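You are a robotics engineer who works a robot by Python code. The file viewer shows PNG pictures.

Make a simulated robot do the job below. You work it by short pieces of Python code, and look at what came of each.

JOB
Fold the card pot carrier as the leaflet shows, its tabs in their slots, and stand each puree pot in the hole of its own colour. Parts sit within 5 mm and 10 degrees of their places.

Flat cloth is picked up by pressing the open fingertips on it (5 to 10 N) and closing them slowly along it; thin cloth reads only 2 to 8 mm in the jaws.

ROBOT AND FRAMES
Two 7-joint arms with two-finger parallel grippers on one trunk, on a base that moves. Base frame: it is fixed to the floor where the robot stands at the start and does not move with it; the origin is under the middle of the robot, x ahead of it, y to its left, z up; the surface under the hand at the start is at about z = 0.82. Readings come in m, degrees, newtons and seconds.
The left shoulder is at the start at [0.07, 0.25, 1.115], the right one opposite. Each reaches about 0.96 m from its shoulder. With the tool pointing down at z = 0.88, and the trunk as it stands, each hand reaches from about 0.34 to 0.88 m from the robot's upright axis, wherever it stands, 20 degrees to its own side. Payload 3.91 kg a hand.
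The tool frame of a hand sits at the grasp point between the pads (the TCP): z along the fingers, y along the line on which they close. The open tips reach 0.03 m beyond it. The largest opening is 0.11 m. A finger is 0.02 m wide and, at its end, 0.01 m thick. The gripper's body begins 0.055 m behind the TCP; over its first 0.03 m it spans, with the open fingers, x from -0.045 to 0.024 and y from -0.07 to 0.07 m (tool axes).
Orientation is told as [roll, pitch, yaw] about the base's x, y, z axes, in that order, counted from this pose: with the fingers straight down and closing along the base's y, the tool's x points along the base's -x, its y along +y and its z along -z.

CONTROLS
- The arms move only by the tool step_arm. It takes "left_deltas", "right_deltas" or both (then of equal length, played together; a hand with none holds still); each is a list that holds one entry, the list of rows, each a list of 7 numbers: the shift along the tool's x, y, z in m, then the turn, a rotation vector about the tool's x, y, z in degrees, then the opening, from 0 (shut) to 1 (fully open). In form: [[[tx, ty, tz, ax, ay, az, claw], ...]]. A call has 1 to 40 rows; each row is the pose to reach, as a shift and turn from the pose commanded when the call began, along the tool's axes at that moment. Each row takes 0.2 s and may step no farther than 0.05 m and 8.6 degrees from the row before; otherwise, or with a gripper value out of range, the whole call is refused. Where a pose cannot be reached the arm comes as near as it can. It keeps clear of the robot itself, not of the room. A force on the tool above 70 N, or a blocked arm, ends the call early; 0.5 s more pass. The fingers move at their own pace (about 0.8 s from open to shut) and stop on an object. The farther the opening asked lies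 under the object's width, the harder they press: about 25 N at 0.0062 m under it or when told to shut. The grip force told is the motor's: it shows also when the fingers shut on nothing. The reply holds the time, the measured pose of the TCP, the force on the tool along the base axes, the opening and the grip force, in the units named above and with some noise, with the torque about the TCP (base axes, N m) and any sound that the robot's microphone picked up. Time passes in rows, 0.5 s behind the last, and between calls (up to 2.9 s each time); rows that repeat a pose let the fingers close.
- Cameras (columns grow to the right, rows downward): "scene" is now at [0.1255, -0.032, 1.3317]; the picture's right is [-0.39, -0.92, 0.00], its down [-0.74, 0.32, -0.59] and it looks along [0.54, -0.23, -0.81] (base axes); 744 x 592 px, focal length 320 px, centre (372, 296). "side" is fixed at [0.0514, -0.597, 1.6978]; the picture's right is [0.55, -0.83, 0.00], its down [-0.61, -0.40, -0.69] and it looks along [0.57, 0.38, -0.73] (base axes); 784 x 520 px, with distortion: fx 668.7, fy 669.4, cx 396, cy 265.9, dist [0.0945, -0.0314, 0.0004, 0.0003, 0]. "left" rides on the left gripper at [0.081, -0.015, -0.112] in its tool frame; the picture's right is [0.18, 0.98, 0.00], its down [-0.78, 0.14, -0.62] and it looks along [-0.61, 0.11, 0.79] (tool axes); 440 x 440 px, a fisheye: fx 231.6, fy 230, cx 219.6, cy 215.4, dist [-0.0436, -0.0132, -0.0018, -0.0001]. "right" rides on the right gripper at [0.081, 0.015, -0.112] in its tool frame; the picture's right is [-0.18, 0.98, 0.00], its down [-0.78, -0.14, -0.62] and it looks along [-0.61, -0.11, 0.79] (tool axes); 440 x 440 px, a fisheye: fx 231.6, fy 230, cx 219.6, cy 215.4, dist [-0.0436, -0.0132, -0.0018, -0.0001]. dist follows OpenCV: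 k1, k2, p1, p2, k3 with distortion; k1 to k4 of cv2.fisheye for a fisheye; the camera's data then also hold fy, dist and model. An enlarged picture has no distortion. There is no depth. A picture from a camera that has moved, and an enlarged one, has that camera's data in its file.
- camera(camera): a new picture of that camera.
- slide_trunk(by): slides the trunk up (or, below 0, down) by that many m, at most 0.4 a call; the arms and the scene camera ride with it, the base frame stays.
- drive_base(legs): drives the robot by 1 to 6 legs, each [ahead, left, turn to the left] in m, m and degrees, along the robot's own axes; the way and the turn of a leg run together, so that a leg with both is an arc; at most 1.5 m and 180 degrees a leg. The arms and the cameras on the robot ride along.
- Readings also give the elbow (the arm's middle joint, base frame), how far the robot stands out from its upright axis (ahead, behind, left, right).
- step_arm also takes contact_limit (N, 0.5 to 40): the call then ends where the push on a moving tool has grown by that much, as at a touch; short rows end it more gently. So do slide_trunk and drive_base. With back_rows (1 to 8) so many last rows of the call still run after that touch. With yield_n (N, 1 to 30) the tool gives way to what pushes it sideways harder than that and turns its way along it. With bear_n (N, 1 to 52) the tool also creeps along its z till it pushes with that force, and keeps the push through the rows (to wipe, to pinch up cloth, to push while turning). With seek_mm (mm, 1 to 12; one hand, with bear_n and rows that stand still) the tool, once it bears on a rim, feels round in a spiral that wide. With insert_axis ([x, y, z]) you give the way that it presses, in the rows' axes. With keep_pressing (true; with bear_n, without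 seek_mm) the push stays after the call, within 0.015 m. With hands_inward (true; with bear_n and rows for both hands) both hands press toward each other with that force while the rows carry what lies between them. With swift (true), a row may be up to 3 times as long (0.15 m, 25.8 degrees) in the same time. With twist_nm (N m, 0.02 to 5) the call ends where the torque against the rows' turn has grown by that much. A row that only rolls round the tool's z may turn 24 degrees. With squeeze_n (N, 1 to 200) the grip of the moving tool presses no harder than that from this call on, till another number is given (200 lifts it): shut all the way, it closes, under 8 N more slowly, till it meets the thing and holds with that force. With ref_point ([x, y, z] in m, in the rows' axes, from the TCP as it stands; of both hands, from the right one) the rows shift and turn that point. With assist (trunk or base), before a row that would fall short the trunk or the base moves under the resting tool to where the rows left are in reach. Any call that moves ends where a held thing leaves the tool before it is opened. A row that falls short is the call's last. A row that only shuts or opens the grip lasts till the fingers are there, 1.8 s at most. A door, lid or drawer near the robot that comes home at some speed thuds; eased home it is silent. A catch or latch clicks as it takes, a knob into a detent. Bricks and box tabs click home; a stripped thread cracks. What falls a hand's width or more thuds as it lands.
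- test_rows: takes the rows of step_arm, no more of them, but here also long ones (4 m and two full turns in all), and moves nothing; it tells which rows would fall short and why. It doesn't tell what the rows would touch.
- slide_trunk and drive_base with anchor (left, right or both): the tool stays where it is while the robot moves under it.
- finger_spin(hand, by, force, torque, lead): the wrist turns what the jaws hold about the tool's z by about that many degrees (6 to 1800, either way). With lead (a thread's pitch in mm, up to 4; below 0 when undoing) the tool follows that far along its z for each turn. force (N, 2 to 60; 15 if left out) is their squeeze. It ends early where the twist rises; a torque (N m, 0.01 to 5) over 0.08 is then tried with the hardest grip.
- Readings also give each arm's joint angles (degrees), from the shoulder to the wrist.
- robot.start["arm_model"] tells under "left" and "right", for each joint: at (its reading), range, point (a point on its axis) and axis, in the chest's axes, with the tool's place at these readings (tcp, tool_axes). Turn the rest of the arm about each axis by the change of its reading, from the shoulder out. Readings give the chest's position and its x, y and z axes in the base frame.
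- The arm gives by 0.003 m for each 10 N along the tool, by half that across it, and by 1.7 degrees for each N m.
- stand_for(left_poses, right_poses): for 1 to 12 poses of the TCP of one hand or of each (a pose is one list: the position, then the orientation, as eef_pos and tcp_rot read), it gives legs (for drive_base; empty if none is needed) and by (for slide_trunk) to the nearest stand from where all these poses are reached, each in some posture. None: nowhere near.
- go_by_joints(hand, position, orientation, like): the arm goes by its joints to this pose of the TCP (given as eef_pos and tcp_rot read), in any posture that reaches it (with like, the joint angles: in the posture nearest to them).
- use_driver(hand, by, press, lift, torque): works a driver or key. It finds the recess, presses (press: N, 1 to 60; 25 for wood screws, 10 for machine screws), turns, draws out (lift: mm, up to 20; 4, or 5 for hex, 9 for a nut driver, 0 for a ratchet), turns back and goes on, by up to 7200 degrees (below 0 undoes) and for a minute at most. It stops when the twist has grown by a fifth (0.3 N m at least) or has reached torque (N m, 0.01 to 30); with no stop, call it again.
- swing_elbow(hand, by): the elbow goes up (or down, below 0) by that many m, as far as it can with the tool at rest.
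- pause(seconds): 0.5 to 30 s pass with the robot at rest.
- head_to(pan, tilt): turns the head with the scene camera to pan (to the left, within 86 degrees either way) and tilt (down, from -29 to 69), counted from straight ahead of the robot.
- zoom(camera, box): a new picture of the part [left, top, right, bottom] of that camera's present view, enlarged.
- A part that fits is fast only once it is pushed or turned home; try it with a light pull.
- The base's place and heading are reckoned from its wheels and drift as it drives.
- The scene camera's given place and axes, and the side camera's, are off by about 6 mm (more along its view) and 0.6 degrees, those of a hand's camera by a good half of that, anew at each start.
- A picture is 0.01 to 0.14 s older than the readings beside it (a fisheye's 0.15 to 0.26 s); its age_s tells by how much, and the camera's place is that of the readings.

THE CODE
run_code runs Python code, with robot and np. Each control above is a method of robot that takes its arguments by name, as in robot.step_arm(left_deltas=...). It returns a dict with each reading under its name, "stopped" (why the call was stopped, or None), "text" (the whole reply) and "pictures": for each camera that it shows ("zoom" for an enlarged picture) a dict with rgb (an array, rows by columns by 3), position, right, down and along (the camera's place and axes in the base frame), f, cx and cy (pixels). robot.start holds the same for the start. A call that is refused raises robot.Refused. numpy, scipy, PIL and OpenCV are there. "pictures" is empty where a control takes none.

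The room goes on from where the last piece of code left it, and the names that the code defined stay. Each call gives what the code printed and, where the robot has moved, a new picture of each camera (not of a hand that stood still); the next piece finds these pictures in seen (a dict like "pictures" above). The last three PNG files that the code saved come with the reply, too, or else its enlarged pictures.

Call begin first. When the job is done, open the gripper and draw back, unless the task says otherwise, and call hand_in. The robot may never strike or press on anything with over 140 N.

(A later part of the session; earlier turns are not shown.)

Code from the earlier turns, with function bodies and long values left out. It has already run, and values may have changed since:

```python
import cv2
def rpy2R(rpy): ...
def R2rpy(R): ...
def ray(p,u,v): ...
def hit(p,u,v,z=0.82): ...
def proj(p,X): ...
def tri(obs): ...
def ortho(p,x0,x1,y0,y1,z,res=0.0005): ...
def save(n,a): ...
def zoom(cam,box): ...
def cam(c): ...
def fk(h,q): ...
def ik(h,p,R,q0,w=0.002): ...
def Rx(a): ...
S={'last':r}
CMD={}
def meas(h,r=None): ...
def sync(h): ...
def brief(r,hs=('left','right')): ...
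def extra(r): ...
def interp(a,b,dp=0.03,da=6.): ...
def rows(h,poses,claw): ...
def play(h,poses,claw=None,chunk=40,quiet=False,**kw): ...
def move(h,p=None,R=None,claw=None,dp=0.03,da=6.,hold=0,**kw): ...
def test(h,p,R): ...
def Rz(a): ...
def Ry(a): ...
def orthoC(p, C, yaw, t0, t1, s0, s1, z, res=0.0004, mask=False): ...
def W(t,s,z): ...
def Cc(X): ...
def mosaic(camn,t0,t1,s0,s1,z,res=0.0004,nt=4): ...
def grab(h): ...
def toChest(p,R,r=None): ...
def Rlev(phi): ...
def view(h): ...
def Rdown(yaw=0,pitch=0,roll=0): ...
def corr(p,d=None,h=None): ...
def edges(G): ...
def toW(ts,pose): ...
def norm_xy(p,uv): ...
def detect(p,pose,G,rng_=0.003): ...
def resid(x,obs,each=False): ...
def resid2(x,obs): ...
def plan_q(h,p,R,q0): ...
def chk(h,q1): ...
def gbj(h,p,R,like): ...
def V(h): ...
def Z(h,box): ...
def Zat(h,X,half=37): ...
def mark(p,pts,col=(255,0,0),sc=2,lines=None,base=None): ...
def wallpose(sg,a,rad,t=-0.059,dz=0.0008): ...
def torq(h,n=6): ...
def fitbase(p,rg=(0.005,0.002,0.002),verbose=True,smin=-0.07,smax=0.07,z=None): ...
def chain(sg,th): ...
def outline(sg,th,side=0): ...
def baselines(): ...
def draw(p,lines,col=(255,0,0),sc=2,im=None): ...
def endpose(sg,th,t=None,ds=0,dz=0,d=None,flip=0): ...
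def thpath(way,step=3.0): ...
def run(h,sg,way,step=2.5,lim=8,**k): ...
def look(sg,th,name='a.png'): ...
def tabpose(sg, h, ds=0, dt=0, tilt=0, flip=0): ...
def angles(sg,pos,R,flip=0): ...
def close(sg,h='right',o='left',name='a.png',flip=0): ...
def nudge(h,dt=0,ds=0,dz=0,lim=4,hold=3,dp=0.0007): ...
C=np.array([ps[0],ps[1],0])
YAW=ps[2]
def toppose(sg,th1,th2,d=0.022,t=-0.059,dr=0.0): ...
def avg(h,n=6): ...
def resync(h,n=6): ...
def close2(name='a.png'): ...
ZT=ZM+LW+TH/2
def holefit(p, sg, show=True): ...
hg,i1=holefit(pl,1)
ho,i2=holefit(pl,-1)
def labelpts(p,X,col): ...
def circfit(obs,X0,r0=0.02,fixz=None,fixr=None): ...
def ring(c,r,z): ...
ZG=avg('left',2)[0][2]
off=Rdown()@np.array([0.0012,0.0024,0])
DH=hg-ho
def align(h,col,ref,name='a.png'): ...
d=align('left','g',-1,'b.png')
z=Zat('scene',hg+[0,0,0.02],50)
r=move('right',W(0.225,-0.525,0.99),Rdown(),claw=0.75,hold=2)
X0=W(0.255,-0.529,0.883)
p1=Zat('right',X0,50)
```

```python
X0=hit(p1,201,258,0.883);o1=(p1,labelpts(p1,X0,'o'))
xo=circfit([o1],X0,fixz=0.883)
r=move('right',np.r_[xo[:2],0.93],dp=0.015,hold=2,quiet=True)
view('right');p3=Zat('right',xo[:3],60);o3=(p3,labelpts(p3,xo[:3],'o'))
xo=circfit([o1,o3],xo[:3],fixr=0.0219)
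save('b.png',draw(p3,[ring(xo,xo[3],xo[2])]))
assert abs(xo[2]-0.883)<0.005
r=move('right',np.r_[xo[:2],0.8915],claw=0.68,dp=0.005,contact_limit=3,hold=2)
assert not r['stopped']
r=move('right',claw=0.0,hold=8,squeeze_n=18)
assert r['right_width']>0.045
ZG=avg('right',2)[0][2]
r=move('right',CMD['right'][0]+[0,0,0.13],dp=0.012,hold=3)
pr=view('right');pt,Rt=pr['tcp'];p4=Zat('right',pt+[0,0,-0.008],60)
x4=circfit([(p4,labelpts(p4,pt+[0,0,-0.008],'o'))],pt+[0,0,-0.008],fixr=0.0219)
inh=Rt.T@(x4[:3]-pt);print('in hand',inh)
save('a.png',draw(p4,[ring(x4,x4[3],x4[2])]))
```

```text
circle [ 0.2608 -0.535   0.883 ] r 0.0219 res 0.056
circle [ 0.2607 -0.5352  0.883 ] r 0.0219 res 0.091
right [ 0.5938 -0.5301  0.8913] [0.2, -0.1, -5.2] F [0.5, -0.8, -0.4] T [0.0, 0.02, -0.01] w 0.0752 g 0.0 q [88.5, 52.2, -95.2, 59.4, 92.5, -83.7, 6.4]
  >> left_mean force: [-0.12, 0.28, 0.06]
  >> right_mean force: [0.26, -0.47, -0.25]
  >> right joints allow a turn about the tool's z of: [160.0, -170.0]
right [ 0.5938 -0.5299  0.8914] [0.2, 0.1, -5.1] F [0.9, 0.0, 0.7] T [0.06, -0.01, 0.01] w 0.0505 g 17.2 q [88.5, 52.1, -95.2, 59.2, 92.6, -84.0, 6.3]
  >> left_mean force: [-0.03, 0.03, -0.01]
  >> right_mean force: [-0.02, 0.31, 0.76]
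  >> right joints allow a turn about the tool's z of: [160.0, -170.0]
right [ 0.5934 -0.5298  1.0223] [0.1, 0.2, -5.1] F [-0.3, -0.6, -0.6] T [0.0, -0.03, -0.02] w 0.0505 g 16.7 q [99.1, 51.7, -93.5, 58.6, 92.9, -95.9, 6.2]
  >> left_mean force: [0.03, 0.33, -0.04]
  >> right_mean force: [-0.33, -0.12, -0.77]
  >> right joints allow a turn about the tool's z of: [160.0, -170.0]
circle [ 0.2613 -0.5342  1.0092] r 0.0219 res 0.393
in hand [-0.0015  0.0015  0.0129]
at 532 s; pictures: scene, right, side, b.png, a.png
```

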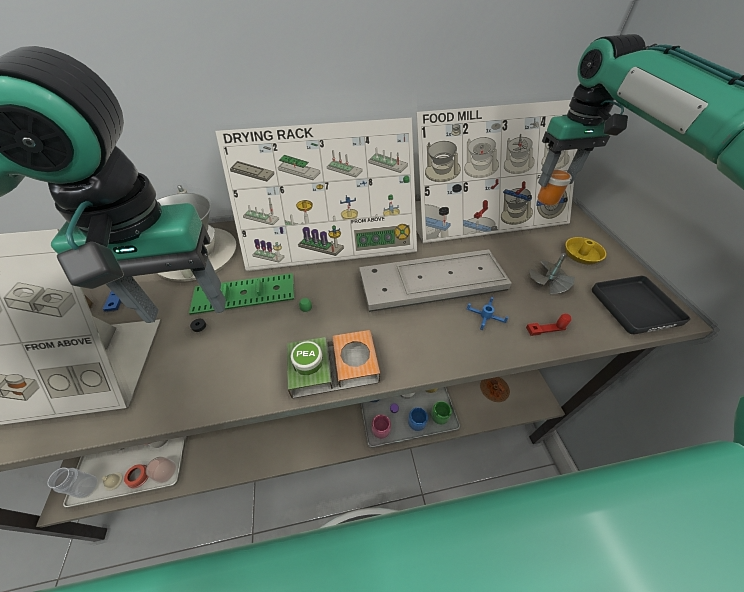

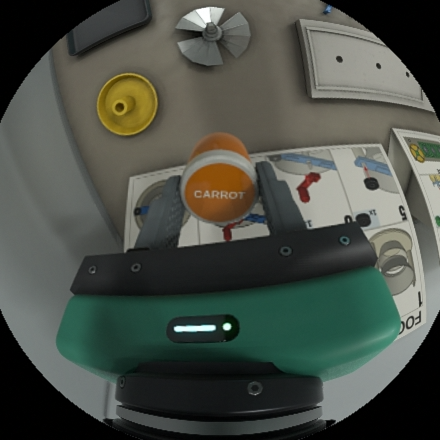

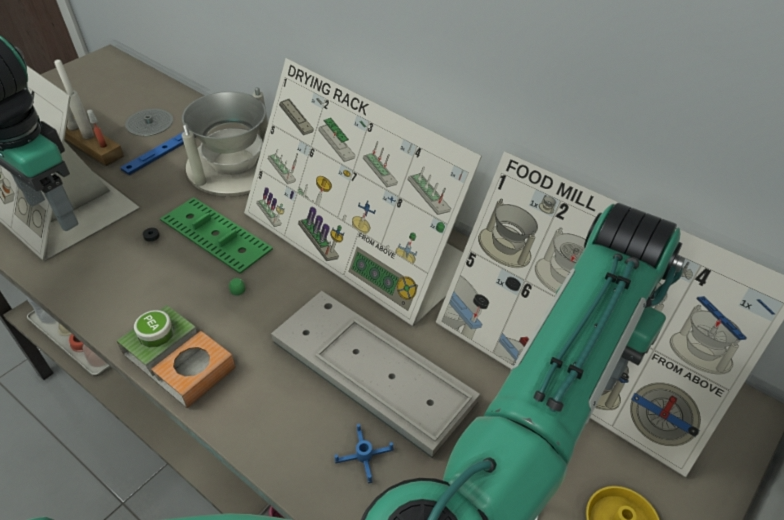

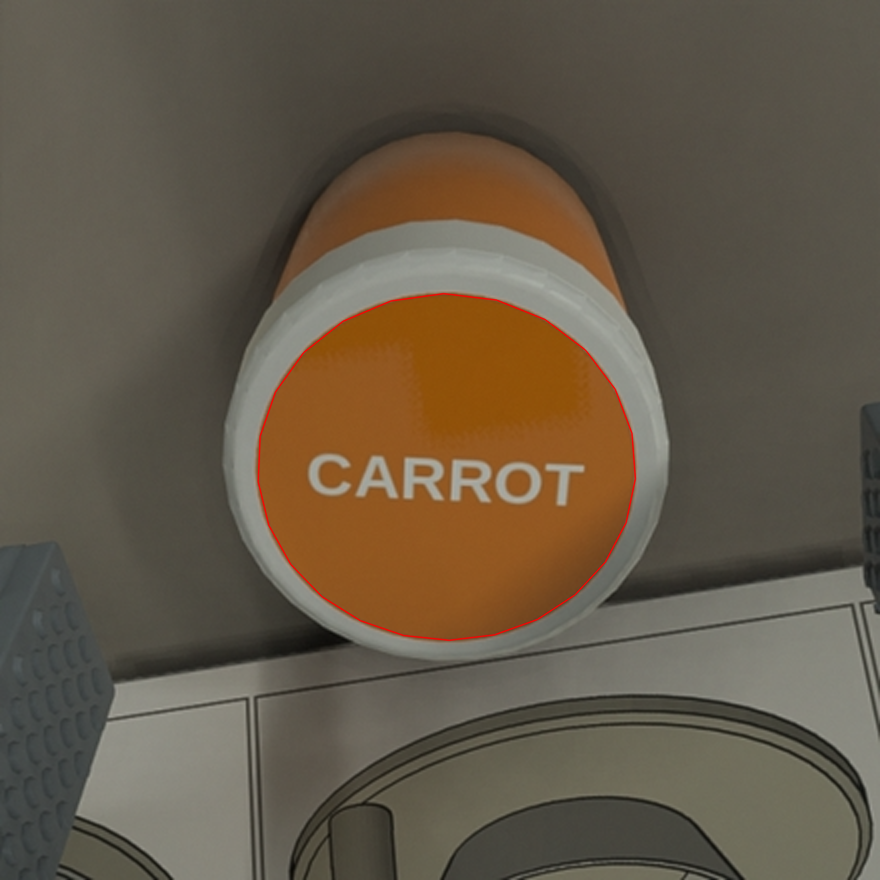

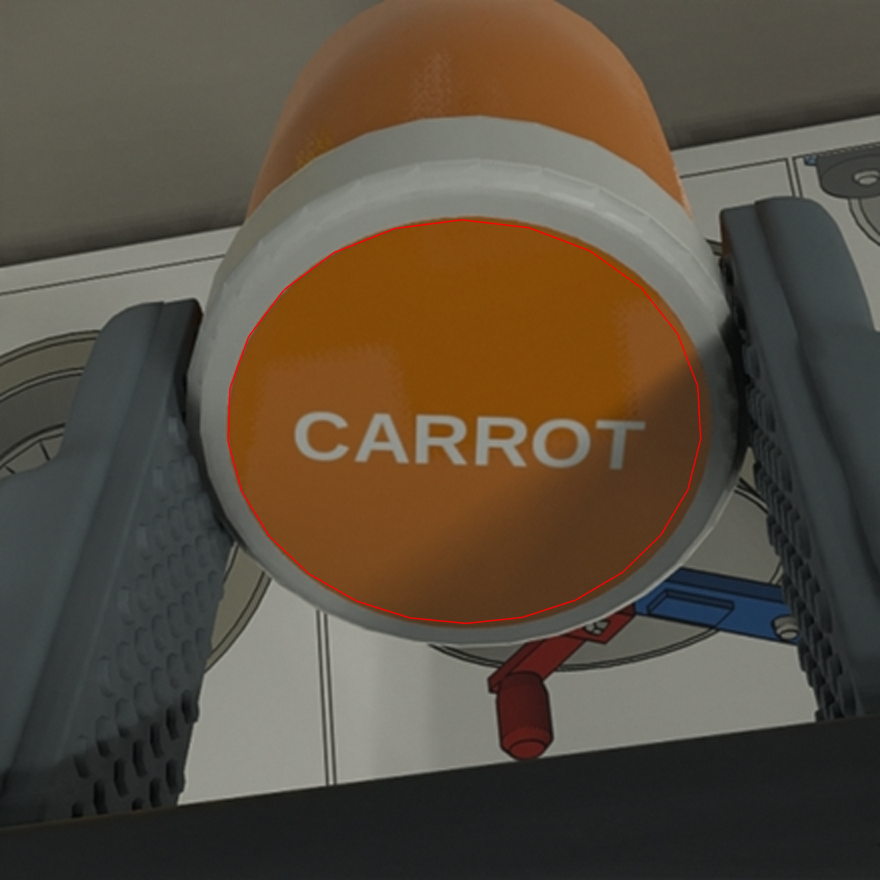

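```python
def labelpts(p,X,col):
    im=p['rgb'].astype(float);sat=((im[...,1]-im[...,2]) if col=='g' else (im[...,0]-im[...,2]))/(im.max(2)+1)
    m=(sat>0.36).astype(np.uint8)
    n,lab=cv2.connectedComponents(m,connectivity=4)
    uv=proj(p,[np.array(X)+0.012*np.array([np.cos(a),np.sin(a),0]) for a in np.linspace(0,6.28,16)]).astype(int)
    ls=[lab[v,u] for u,v in uv if 0<=u<440 and 0<=v<440 and lab[v,u]>0];k=max(set(ls),key=ls.count)
    cs,_=cv2.findContours((lab==k).astype(np.uint8),cv2.RETR_EXTERNAL,cv2.CHAIN_APPROX_NONE)
    return max(cs,key=len)[::3,0].astype(float)+0.5
x4=circfit([(p4,labelpts(p4,pt+[0,0,-0.008],'o'))],pt+[0,0,-0.008],fixr=0.0219);inh=Rt.T@(x4[:3]-pt);print('in hand',inh)
r=move('left',W(-0.06,0.22,1.12),Rdown(),claw=1.0,quiet=True)
r=move('right',W(0.20,-0.35,1.02),Rdown(),dp=0.02,quiet=True)
r=move('right',W(0.065,-0.044,0.99),Rdown(),dp=0.02,quiet=True)
r=move('right',W(0.065,-0.044,0.95),Rdown(),dp=0.01,hold=2)
resync('right',3)
pr=view('right');ho2,im=holefit(pr,-1);save('b.png',im)
off=Rdown()@np.array([inh[0],inh[1],0])
r=move('right',np.r_[(ho2-off)[:2],0.95],Rdown(),dp=0.01,quiet=True)
r=move('right',np.r_[(ho2-off)[:2],0.932],dp=0.003,contact_limit=3,hold=2)
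def align2(name='a.png'):
    pr=view('right');q=corr(pr);pt=pr['tcp'][0]
    z=Zat('right',pt+[0,0,-0.010],60)
    for k in ('position','right','down','along'): z[k]=q[k]
    x=circfit([(z,labelpts(z,pt+[0,0,-0.010],'o'))],pt+[0,0,-0.01],fixr=0.0219)
    z2=Zat('right',np.r_[x[:2],ZT]+Rz(YAW)@[-0.012,0,0],45)
    for k in ('position','right','down','along'): z2[k]=q[k]
    c=np.r_[x[:2],ZT]
    hole=[c+Rz(YAW)@np.array([0.0269*np.cos(k),0.0269*np.sin(k),0]) for k in np.radians(np.arange(0,361,30))]
    save(name,np.hstack([cv2.resize(z2['rgb'],None,fx=2,fy=2,interpolation=cv2.INTER_CUBIC),draw(z2,[hole,ring(x,0.0245,x[2]-0.057)])]))
    print('pot-hole',Rz(YAW).T@(c-ho2)*1000)
align2()
```

```text
circle [ 0.2603 -0.5336  1.0112] r 0.0219 res 0.083
in hand [-0.0005  0.0022  0.0109]
right [ 0.4419 -0.0205  0.9485] [0.0, 0.2, -5.1] F [0.9, 0.0, -2.3] T [0.01, 0.02, 0.01] w 0.0505 g 16.9 q [94.8, 25.7, -94.5, 109.8, 93.2, -86.3, 83.2]
  >> left_mean force: [0.28, 0.01, -0.06]
  >> right_mean force: [-0.05, 0.23, -1.13]
  >> right joints allow a turn about the tool's z of: [90.0, -250.0]
resync [-1.9977  1.7088 -1.2   ] [-0.0002  0.2     0.0981]
hole -1 t,s 1.71 -44.02 apothem 26.05 n 36 res 0.19
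right [ 0.3817 -0.0195  0.932 ] [-0.2, -0.3, -5.2] F [0.2, 0.8, -0.9] T [0.02, 0.01, 0.02] w 0.0505 g 16.6 q [93.7, 26.8, -95.9, 120.2, 90.2, -84.8, 92.7]
  >> left_mean force: [-0.37, -0.12, -0.25]
  >> right_mean force: [-0.27, -0.25, -1.05]
  >> right joints allow a turn about the tool's z of: [80.0, -260.0]
circle [ 0.0034 -0.0458  0.9244] r 0.0219 res 0.092
pot-hole [ 1.7211 -1.8144  0.    ]
at 549 s; pictures: scene, right, left, side, b.png, a.png
```

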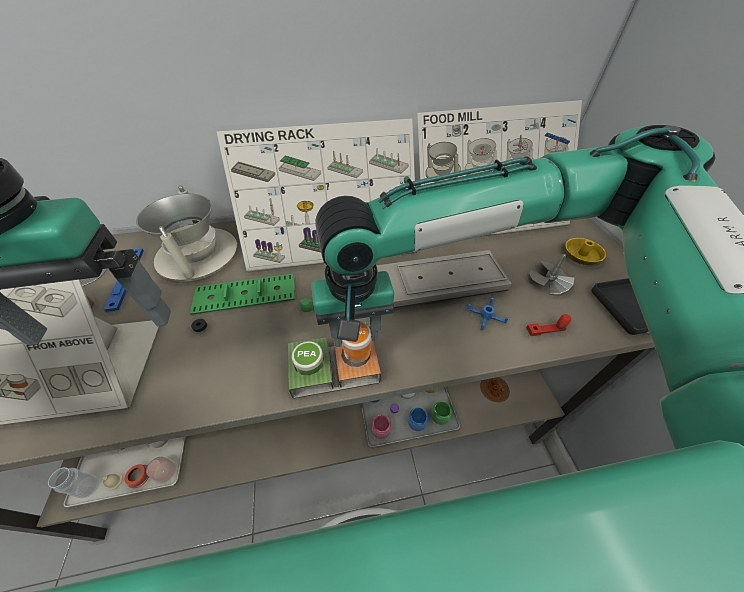

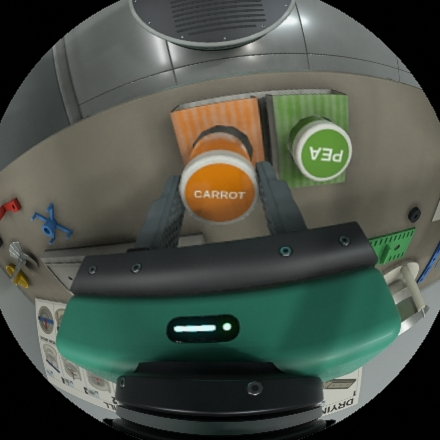

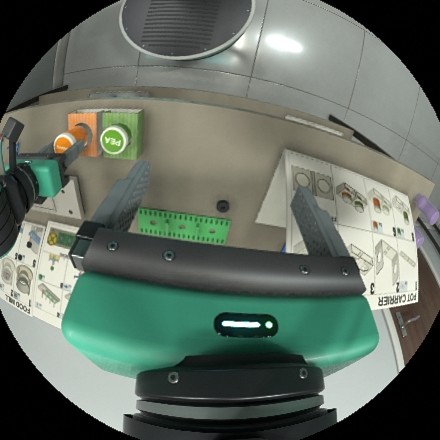

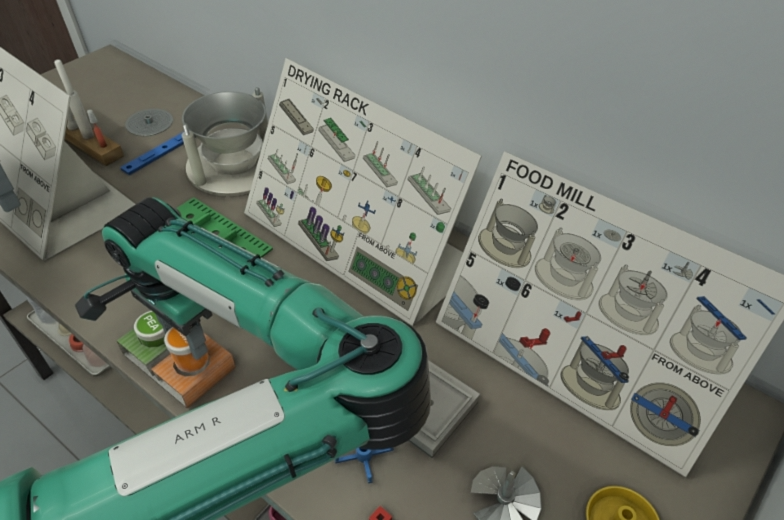

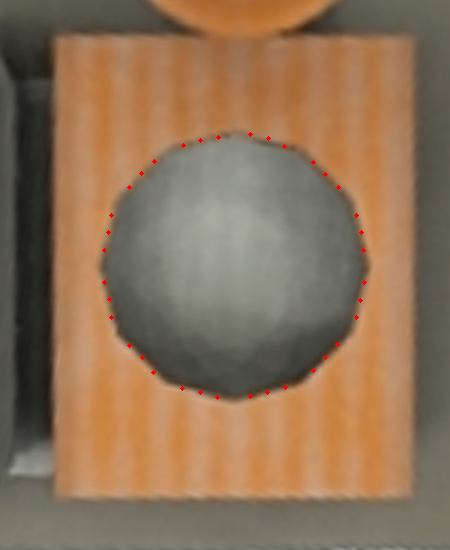

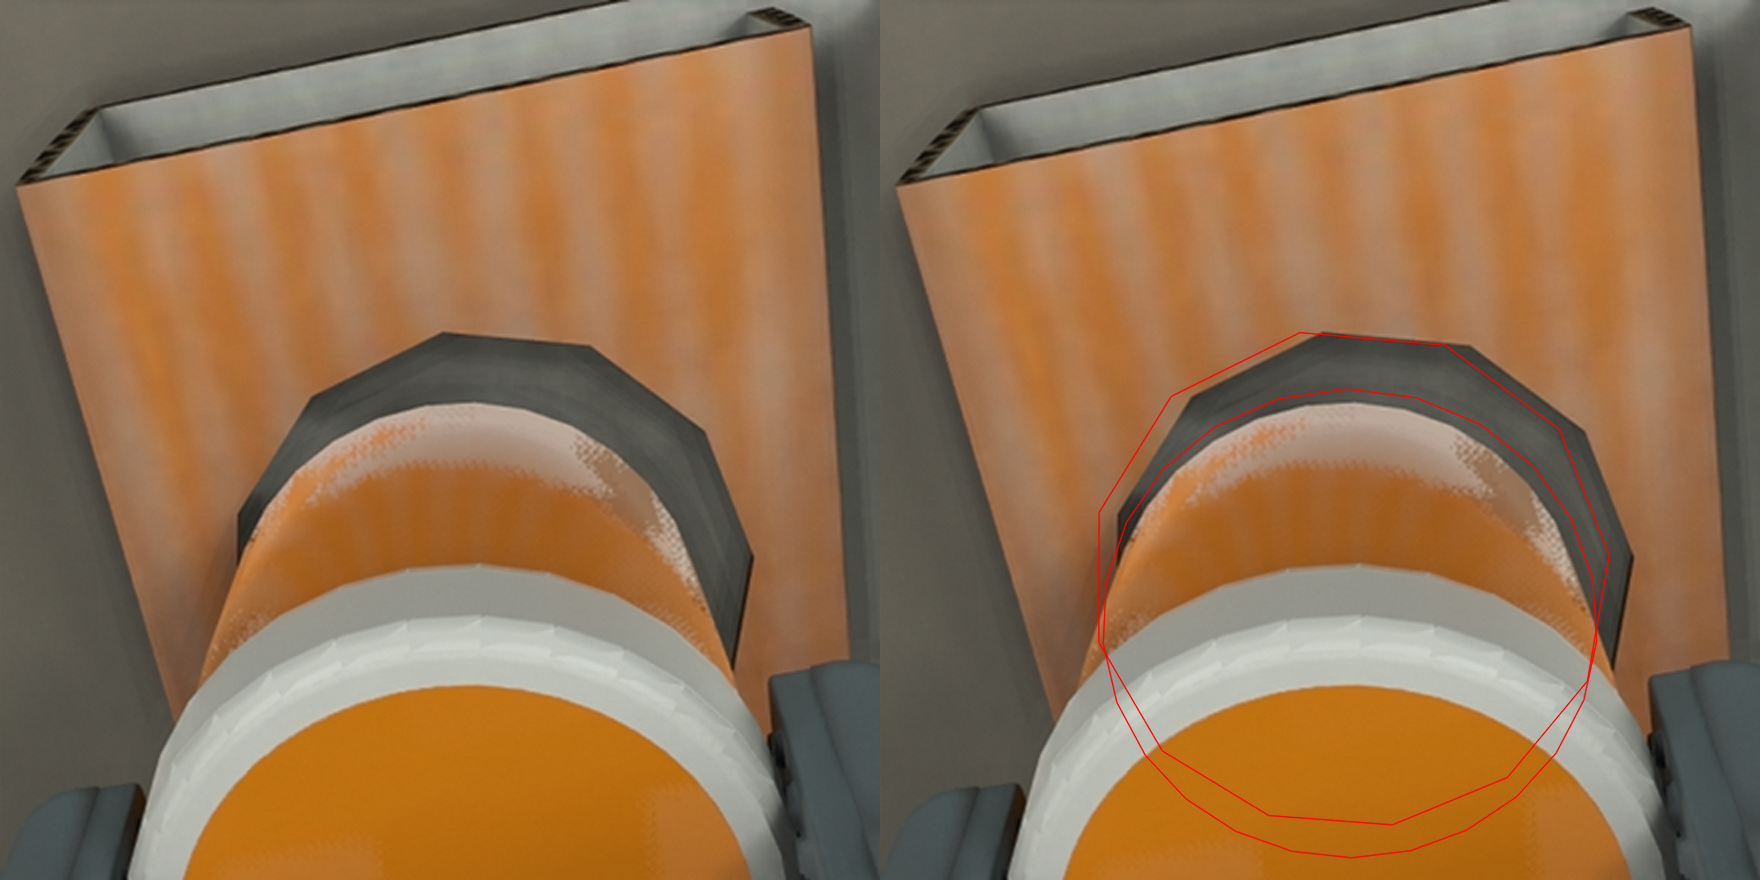

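```python
r=nudge('right',dt=-0.6,ds=2.2,dz=-2,lim=3,dp=0.001)
align2()
```

```text
right [ 0.3803 -0.0179  0.9306] [-0.2, -0.3, -5.2] F [0.5, 0.2, -1.1] T [0.03, 0.0, -0.03] w 0.0505 g 17.1 q [93.5, 26.4, -96.0, 120.1, 90.0, -84.7, 92.9]
  >> left_mean force: [-0.15, -0.02, 0.06]
  >> right_mean force: [-0.26, -0.02, -1.06]
  >> right joints allow a turn about the tool's z of: [80.0, -260.0]
circle [ 0.0017 -0.0435  0.9232] r 0.0219 res 0.085
pot-hole [-0.06    0.4917  0.    ]
at 552 s; pictures: scene, side, a.png
```

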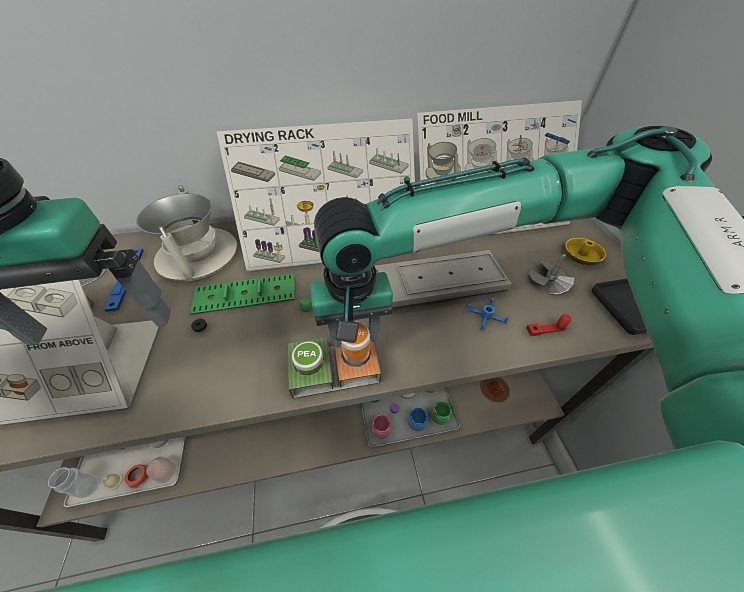

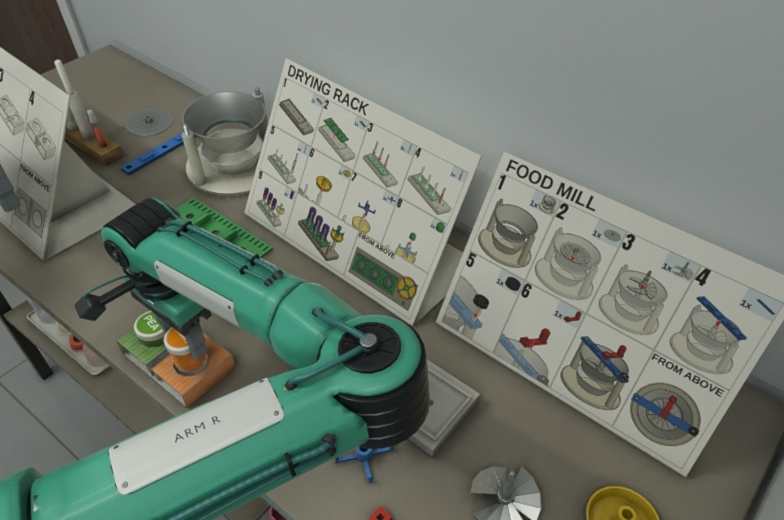

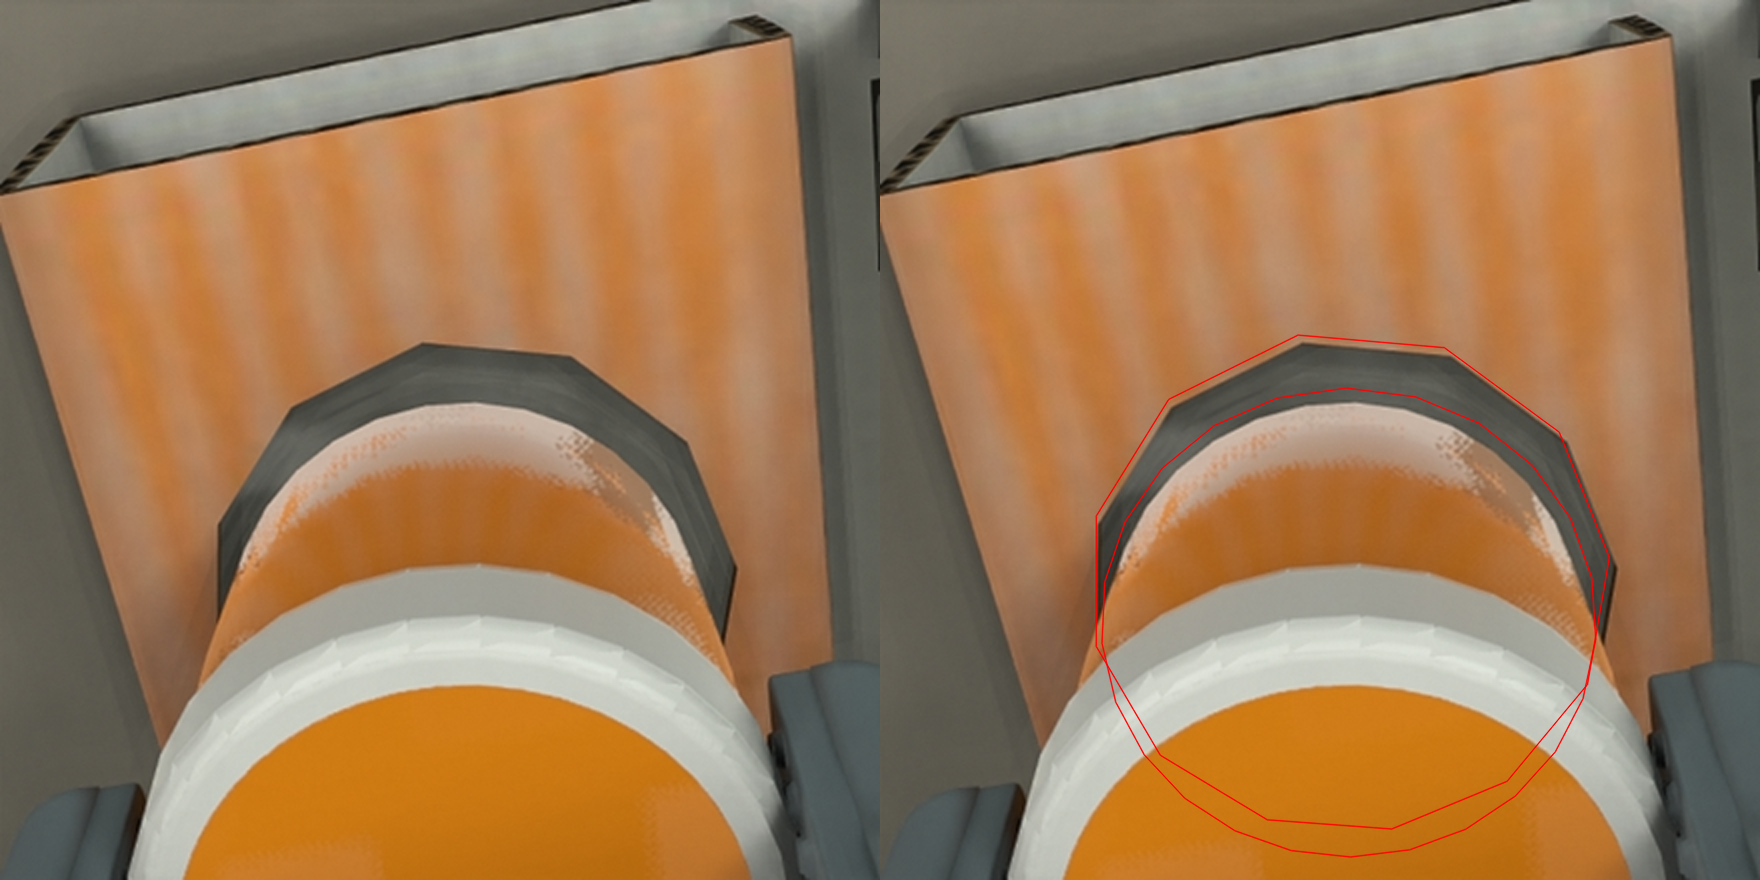

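```python
r=nudge('right',ds=0.3,lim=3,hold=1)
r=move('right',np.r_[CMD['right'][0][:2],0.888],dp=0.0015,contact_limit=2.5)
print(ZG)
z=Zat('scene',ho+[0,0.02,0.02],50);save('a.png',z['rgb'])
```

```text
right [ 0.3804 -0.0179  0.9306] [-0.2, -0.3, -5.2] F [0.6, 0.1, -0.5] T [-0.02, -0.02, 0.02] w 0.0505 g 16.7 q [93.5, 26.5, -96.0, 120.1, 90.0, -84.7, 92.9]
  >> right joints allow a turn about the tool's z of: [80.0, -260.0]
right [ 0.3799 -0.0178  0.8951] [-0.2, -0.3, -5.2] F [0.4, -0.3, 0.7] T [0.03, 0.0, 0.01] w 0.0505 g 16.6 q [90.2, 26.2, -98.5, 119.6, 85.5, -82.8, 93.1]
STOPPED stopped in row 27 (right hand): the force on the tool changed by as much as was asked; the commanded pose now lies on the row's line, as far along as the tool got
  >> right joints allow a turn about the tool's z of: [80.0, -260.0]
  >> stopped in row 27 (right hand): the force on the tool changed by as much as was asked; the commanded pose now lies on the row's line, as far along as the tool got
0.8914
at 558 s; pictures: scene, right, side, a.png
```

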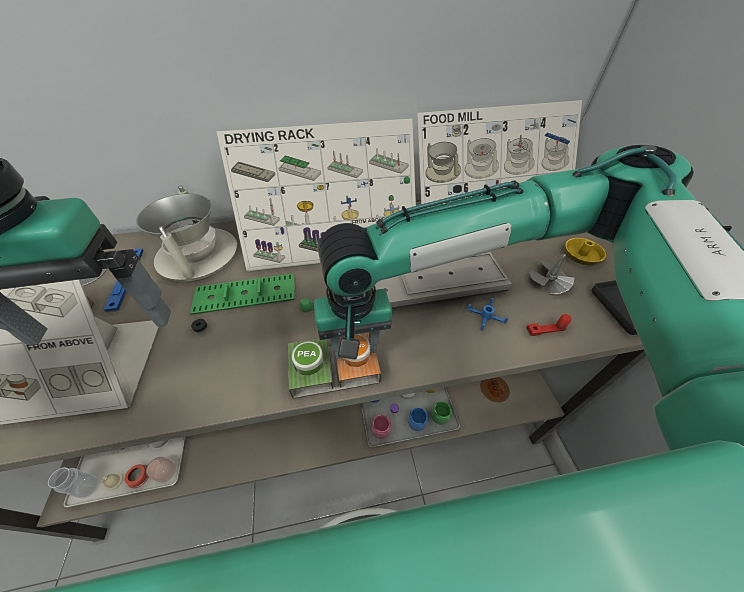

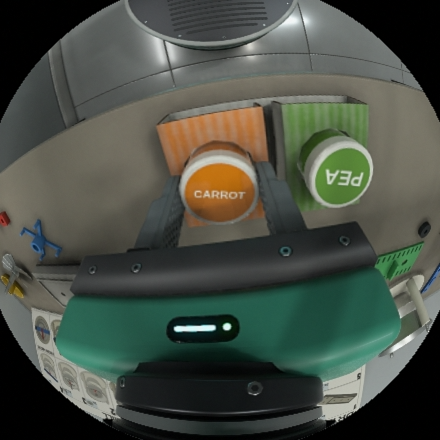

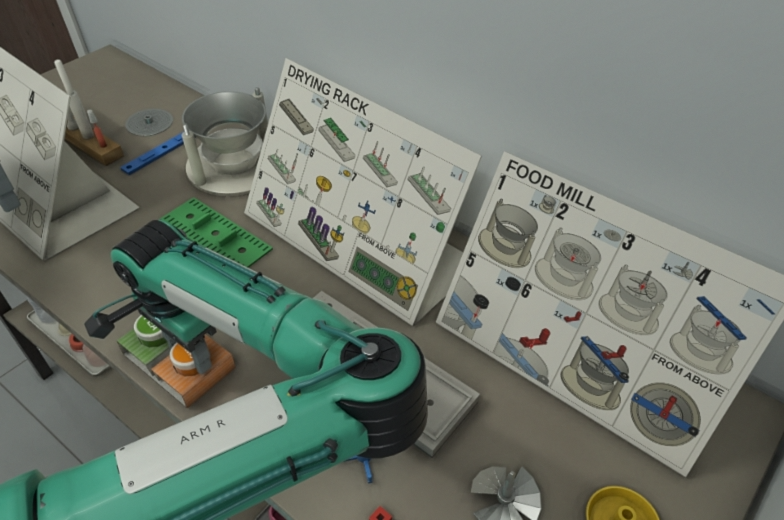

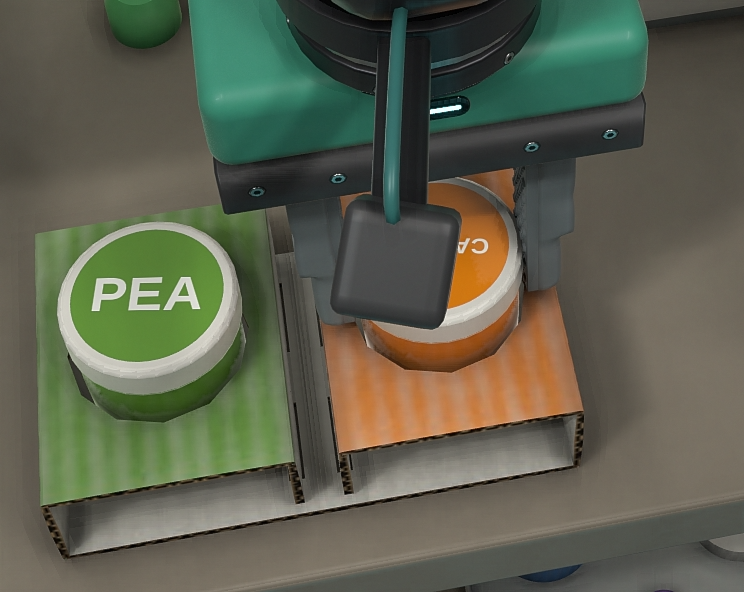

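```python
r=move('right',claw=0.60,hold=5,quiet=True)
r=move('right',CMD['right'][0]+[0,0,0.055],dp=0.008,contact_limit=3,quiet=True)
r=move('right',W(0.05,-0.015,0.965),Rdown(),claw=1.0,hold=3,quiet=True)
pr=view('right');q=corr(pr)
for col,sg in (('g',1),('o',-1)):
    X=W(0.001,sg*0.0425,0.8855);z=Zat('right',X,50)
    for k in ('position','right','down','along'): z[k]=q[k]
    circfit([(z,labelpts(z,X,col))],X,fixr=0.0219)
o=orthoC(q,C,YAW,-0.06,0.06,-0.095,0.095,ZT,0.0002);save('b.png',o)
r=move('right',W(-0.10,-0.015,0.965),Rdown(),quiet=True)
test('right',W(-0.115,-0.015,0.90),Rdown(0,-50,0))
r=move('right',W(-0.115,-0.015,0.93),Rdown(0,-50,0),hold=2)
view('right');z=Zat('right',W(-0.04,0,0.85),95);save('a.png',cv2.resize(z['rgb'],None,fx=2,fy=2,interpolation=cv2.INTER_CUBIC))
```

```text
circle [0.0019 0.0407 0.884 ] r 0.0219 res 0.07
circle [ 0.0027 -0.0441  0.8852] r 0.0219 res 0.062
right hand would fall short: row 7 (row 7: the arm would meet the robot's body; short by 0.007 m and 5.0 degrees; the last pose is in reach with the trunk moved by 0.15 m; with assist the robot looks for a place from which the rows are in reach)
right [0.273  0.0262 0.9364] [-0.3, -38.6, -5.2] F [0.0, -0.3, 0.3] T [0.01, -0.06, 0.0] w 0.1101 g 0.1 q [102.3, 2.3, -106.9, 143.9, 60.0, -101.3, 142.1]
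  >> right hand out of reach, approached as far as the arm can: row 8 (row 8: joint 4 at its end (1 is at the shoulder); short by 0.005 m and 6.0 degrees)
  >> right joints allow a turn about the tool's z of: [40.0, -200.0]
at 569 s; pictures: scene, right, side, b.png, a.png
```

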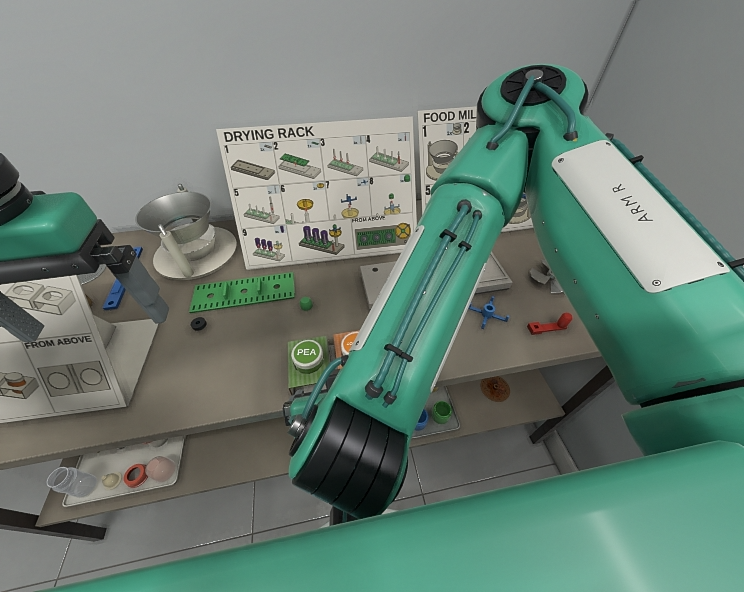

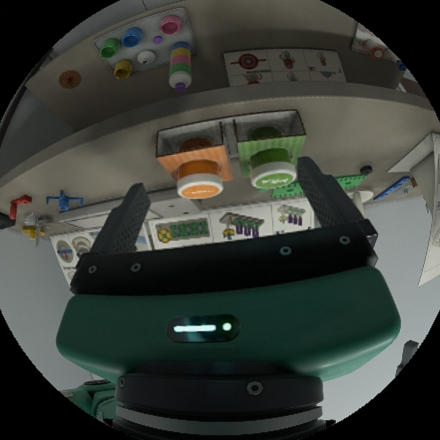

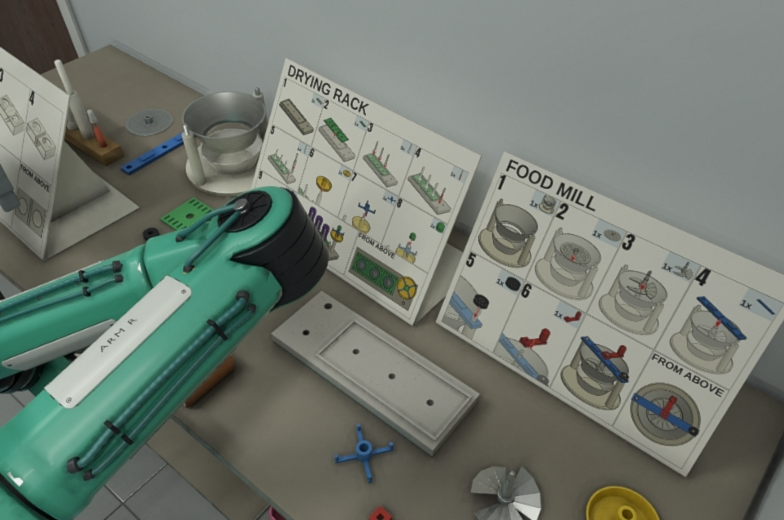

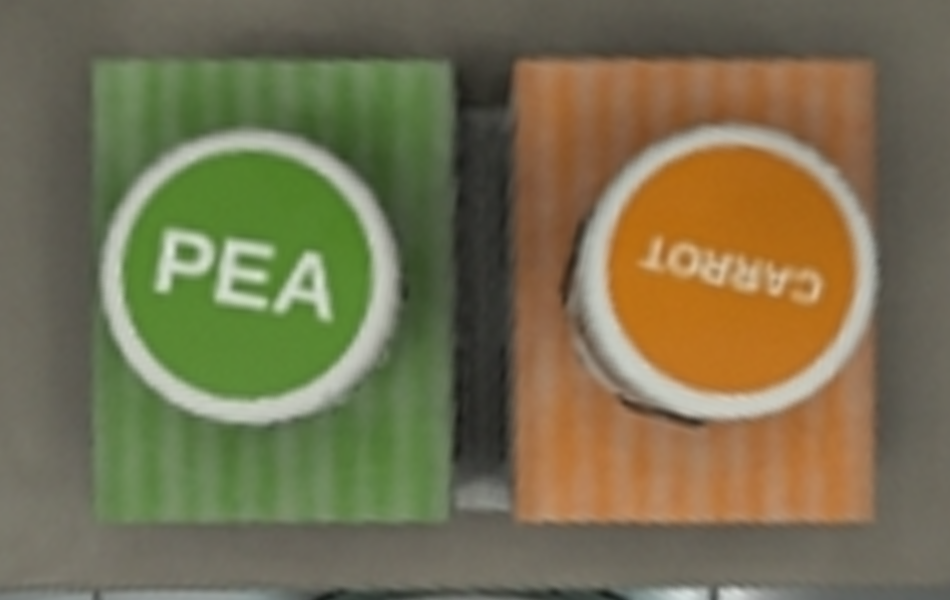

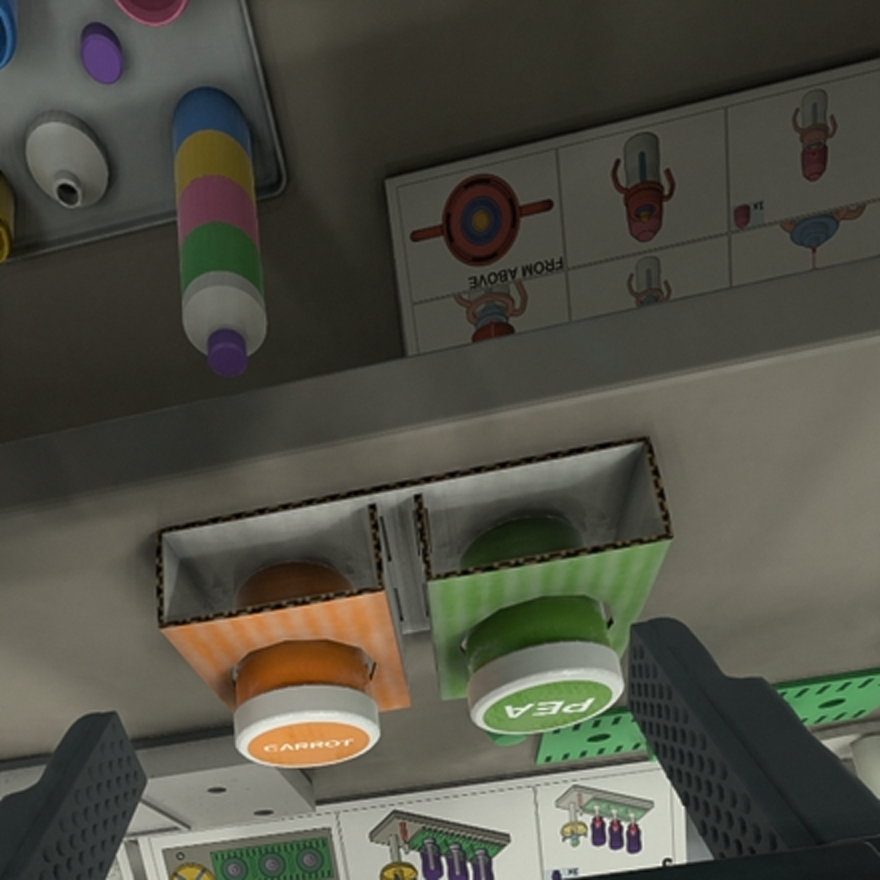

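```python
z=Zat('right',W(-0.045,0,0.84),80)
res=0.00015;ss=np.arange(0.095,-0.095,-res);zz=np.arange(0.895,0.812,-res)
Zg,Sg=np.meshgrid(zz,ss,indexing='ij')
P=np.stack([np.full(Zg.size,-0.0445),Sg.ravel(),Zg.ravel()],1)@Rz(YAW).T+C
uv=proj(z,P).reshape(Zg.shape+(2,)).astype(np.float32)
o=cv2.remap(np.ascontiguousarray(z['rgb']),uv[...,0],uv[...,1],cv2.INTER_CUBIC)
save('a.png',np.clip(o*1.5,0,255).astype(np.uint8))
sync('right')
r=move('right',W(-0.09,-0.03,0.99),Rdown(),quiet=True)
r=move('right',W(-0.02,-0.27,1.10),Rdown(),hold=2);print(r['right_elbow'],r['stands out'])
r=robot.pause(seconds=5);S['last']=r;brief(r)
save('b.png',Zat('scene',W(0,0,0.85),50)['rgb']);save('c.png',Zat('side',W(0,0,0.85),60)['rgb'])
```

```text
right [ 0.3367 -0.2414  1.1007] [0.3, -0.3, -5.3] F [0.1, 0.2, -0.1] T [0.03, 0.0, -0.01] w 0.1101 g 0.0 q [106.6, 62.3, -80.5, 127.4, 110.9, -103.6, 67.8]
  >> left_mean force: [0.04, -0.06, 0.12]
  >> right_mean force: [0.05, -0.16, -0.19]
  >> right joints allow a turn about the tool's z of: [110.0, -240.0]
[0.1531, -0.5482, 1.1915] [0.468, 0.29, 0.646, 0.667]
left [0.3436 0.2509 1.119 ] [-0.4, 0.1, -5.5] F [-0.5, 0.5, -0.4] T [-0.01, 0.01, 0.04] w 0.1095 g 0.2 q [108.2, 56.3, -75.8, 131.9, 117.8, -103.9, 80.7]
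right [ 0.3362 -0.2415  1.0985] [0.3, -0.3, -5.3] F [-0.3, 0.8, 0.0] T [0.01, -0.01, 0.02] w 0.1101 g 0.0 q [106.5, 62.3, -80.5, 127.4, 110.9, -103.6, 67.8]
  >> left_mean force: [0.0, -0.06, 0.12]
  >> right_mean force: [-0.04, 0.07, -0.08]
at 579 s; pictures: scene, right, side, a.png, b.png, c.png
```

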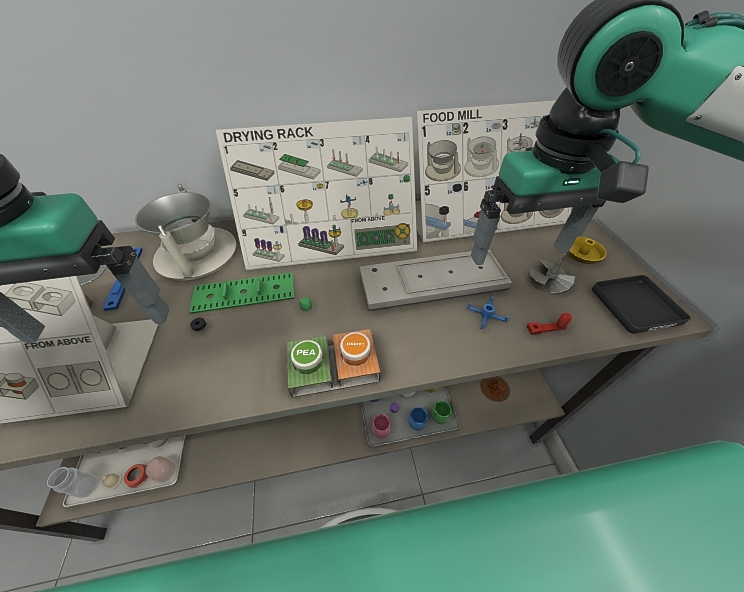

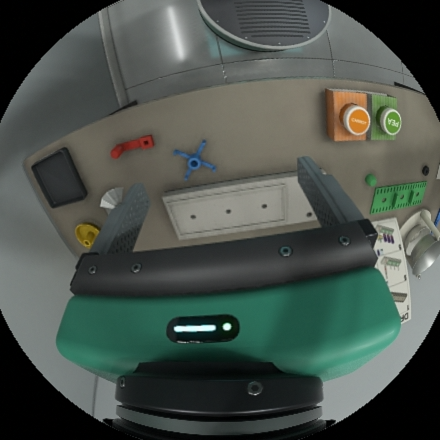

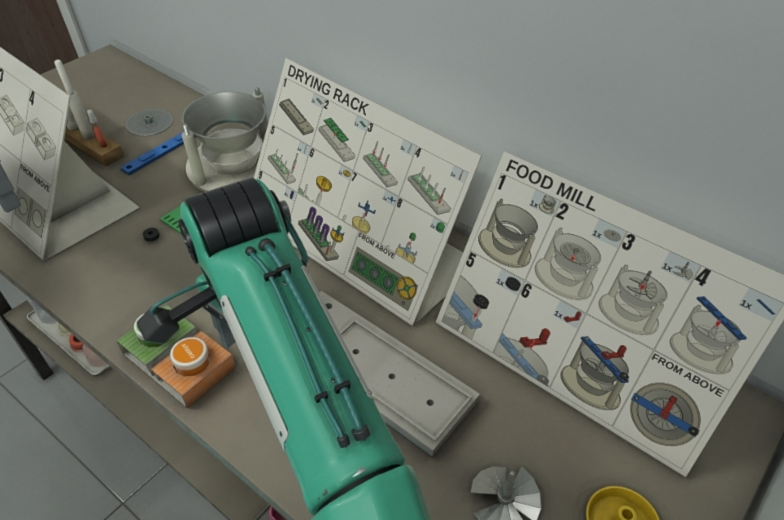

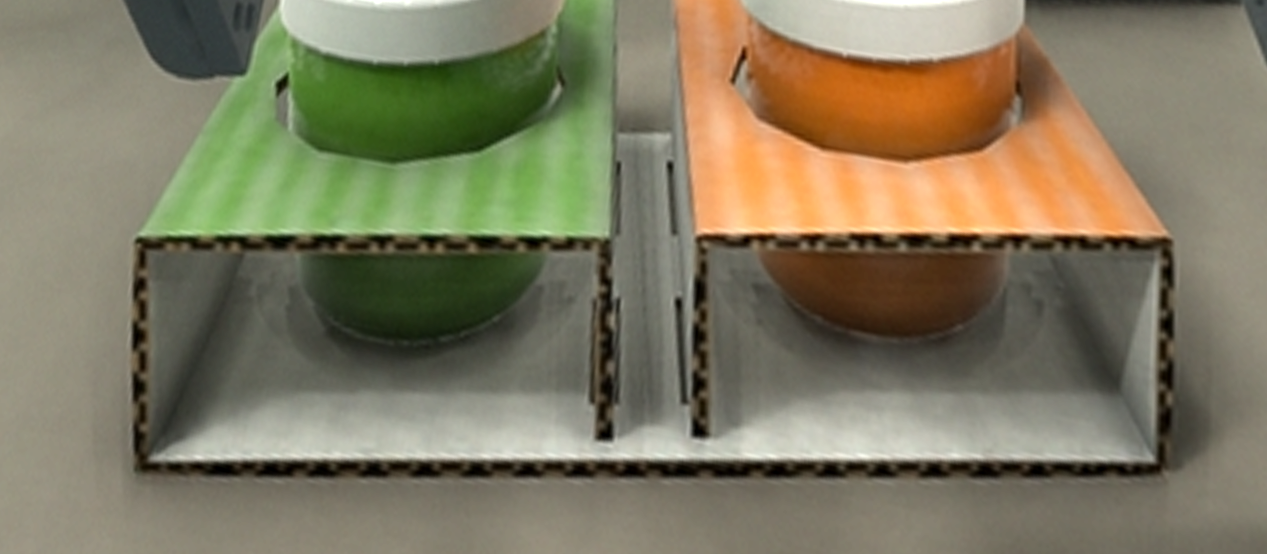

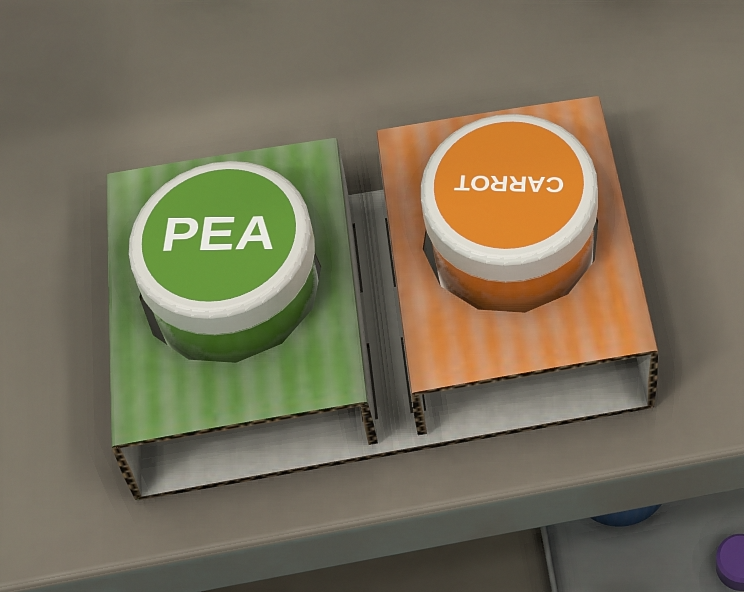

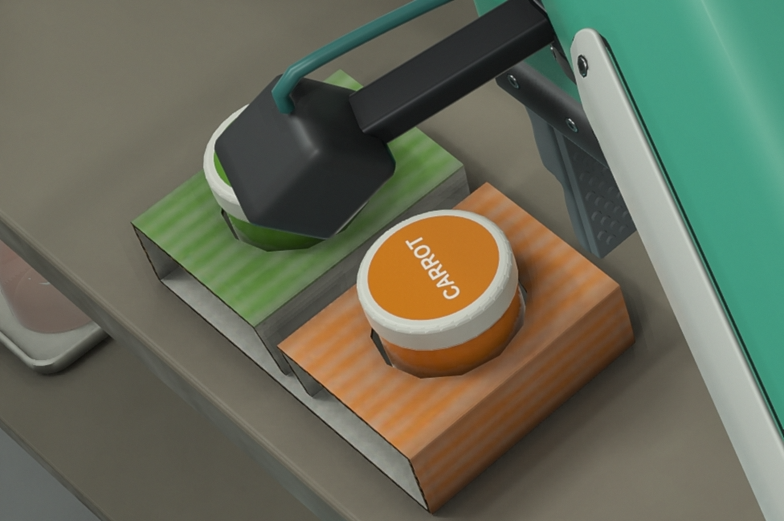

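Request:
hand_in()

```text
Handed in.
```

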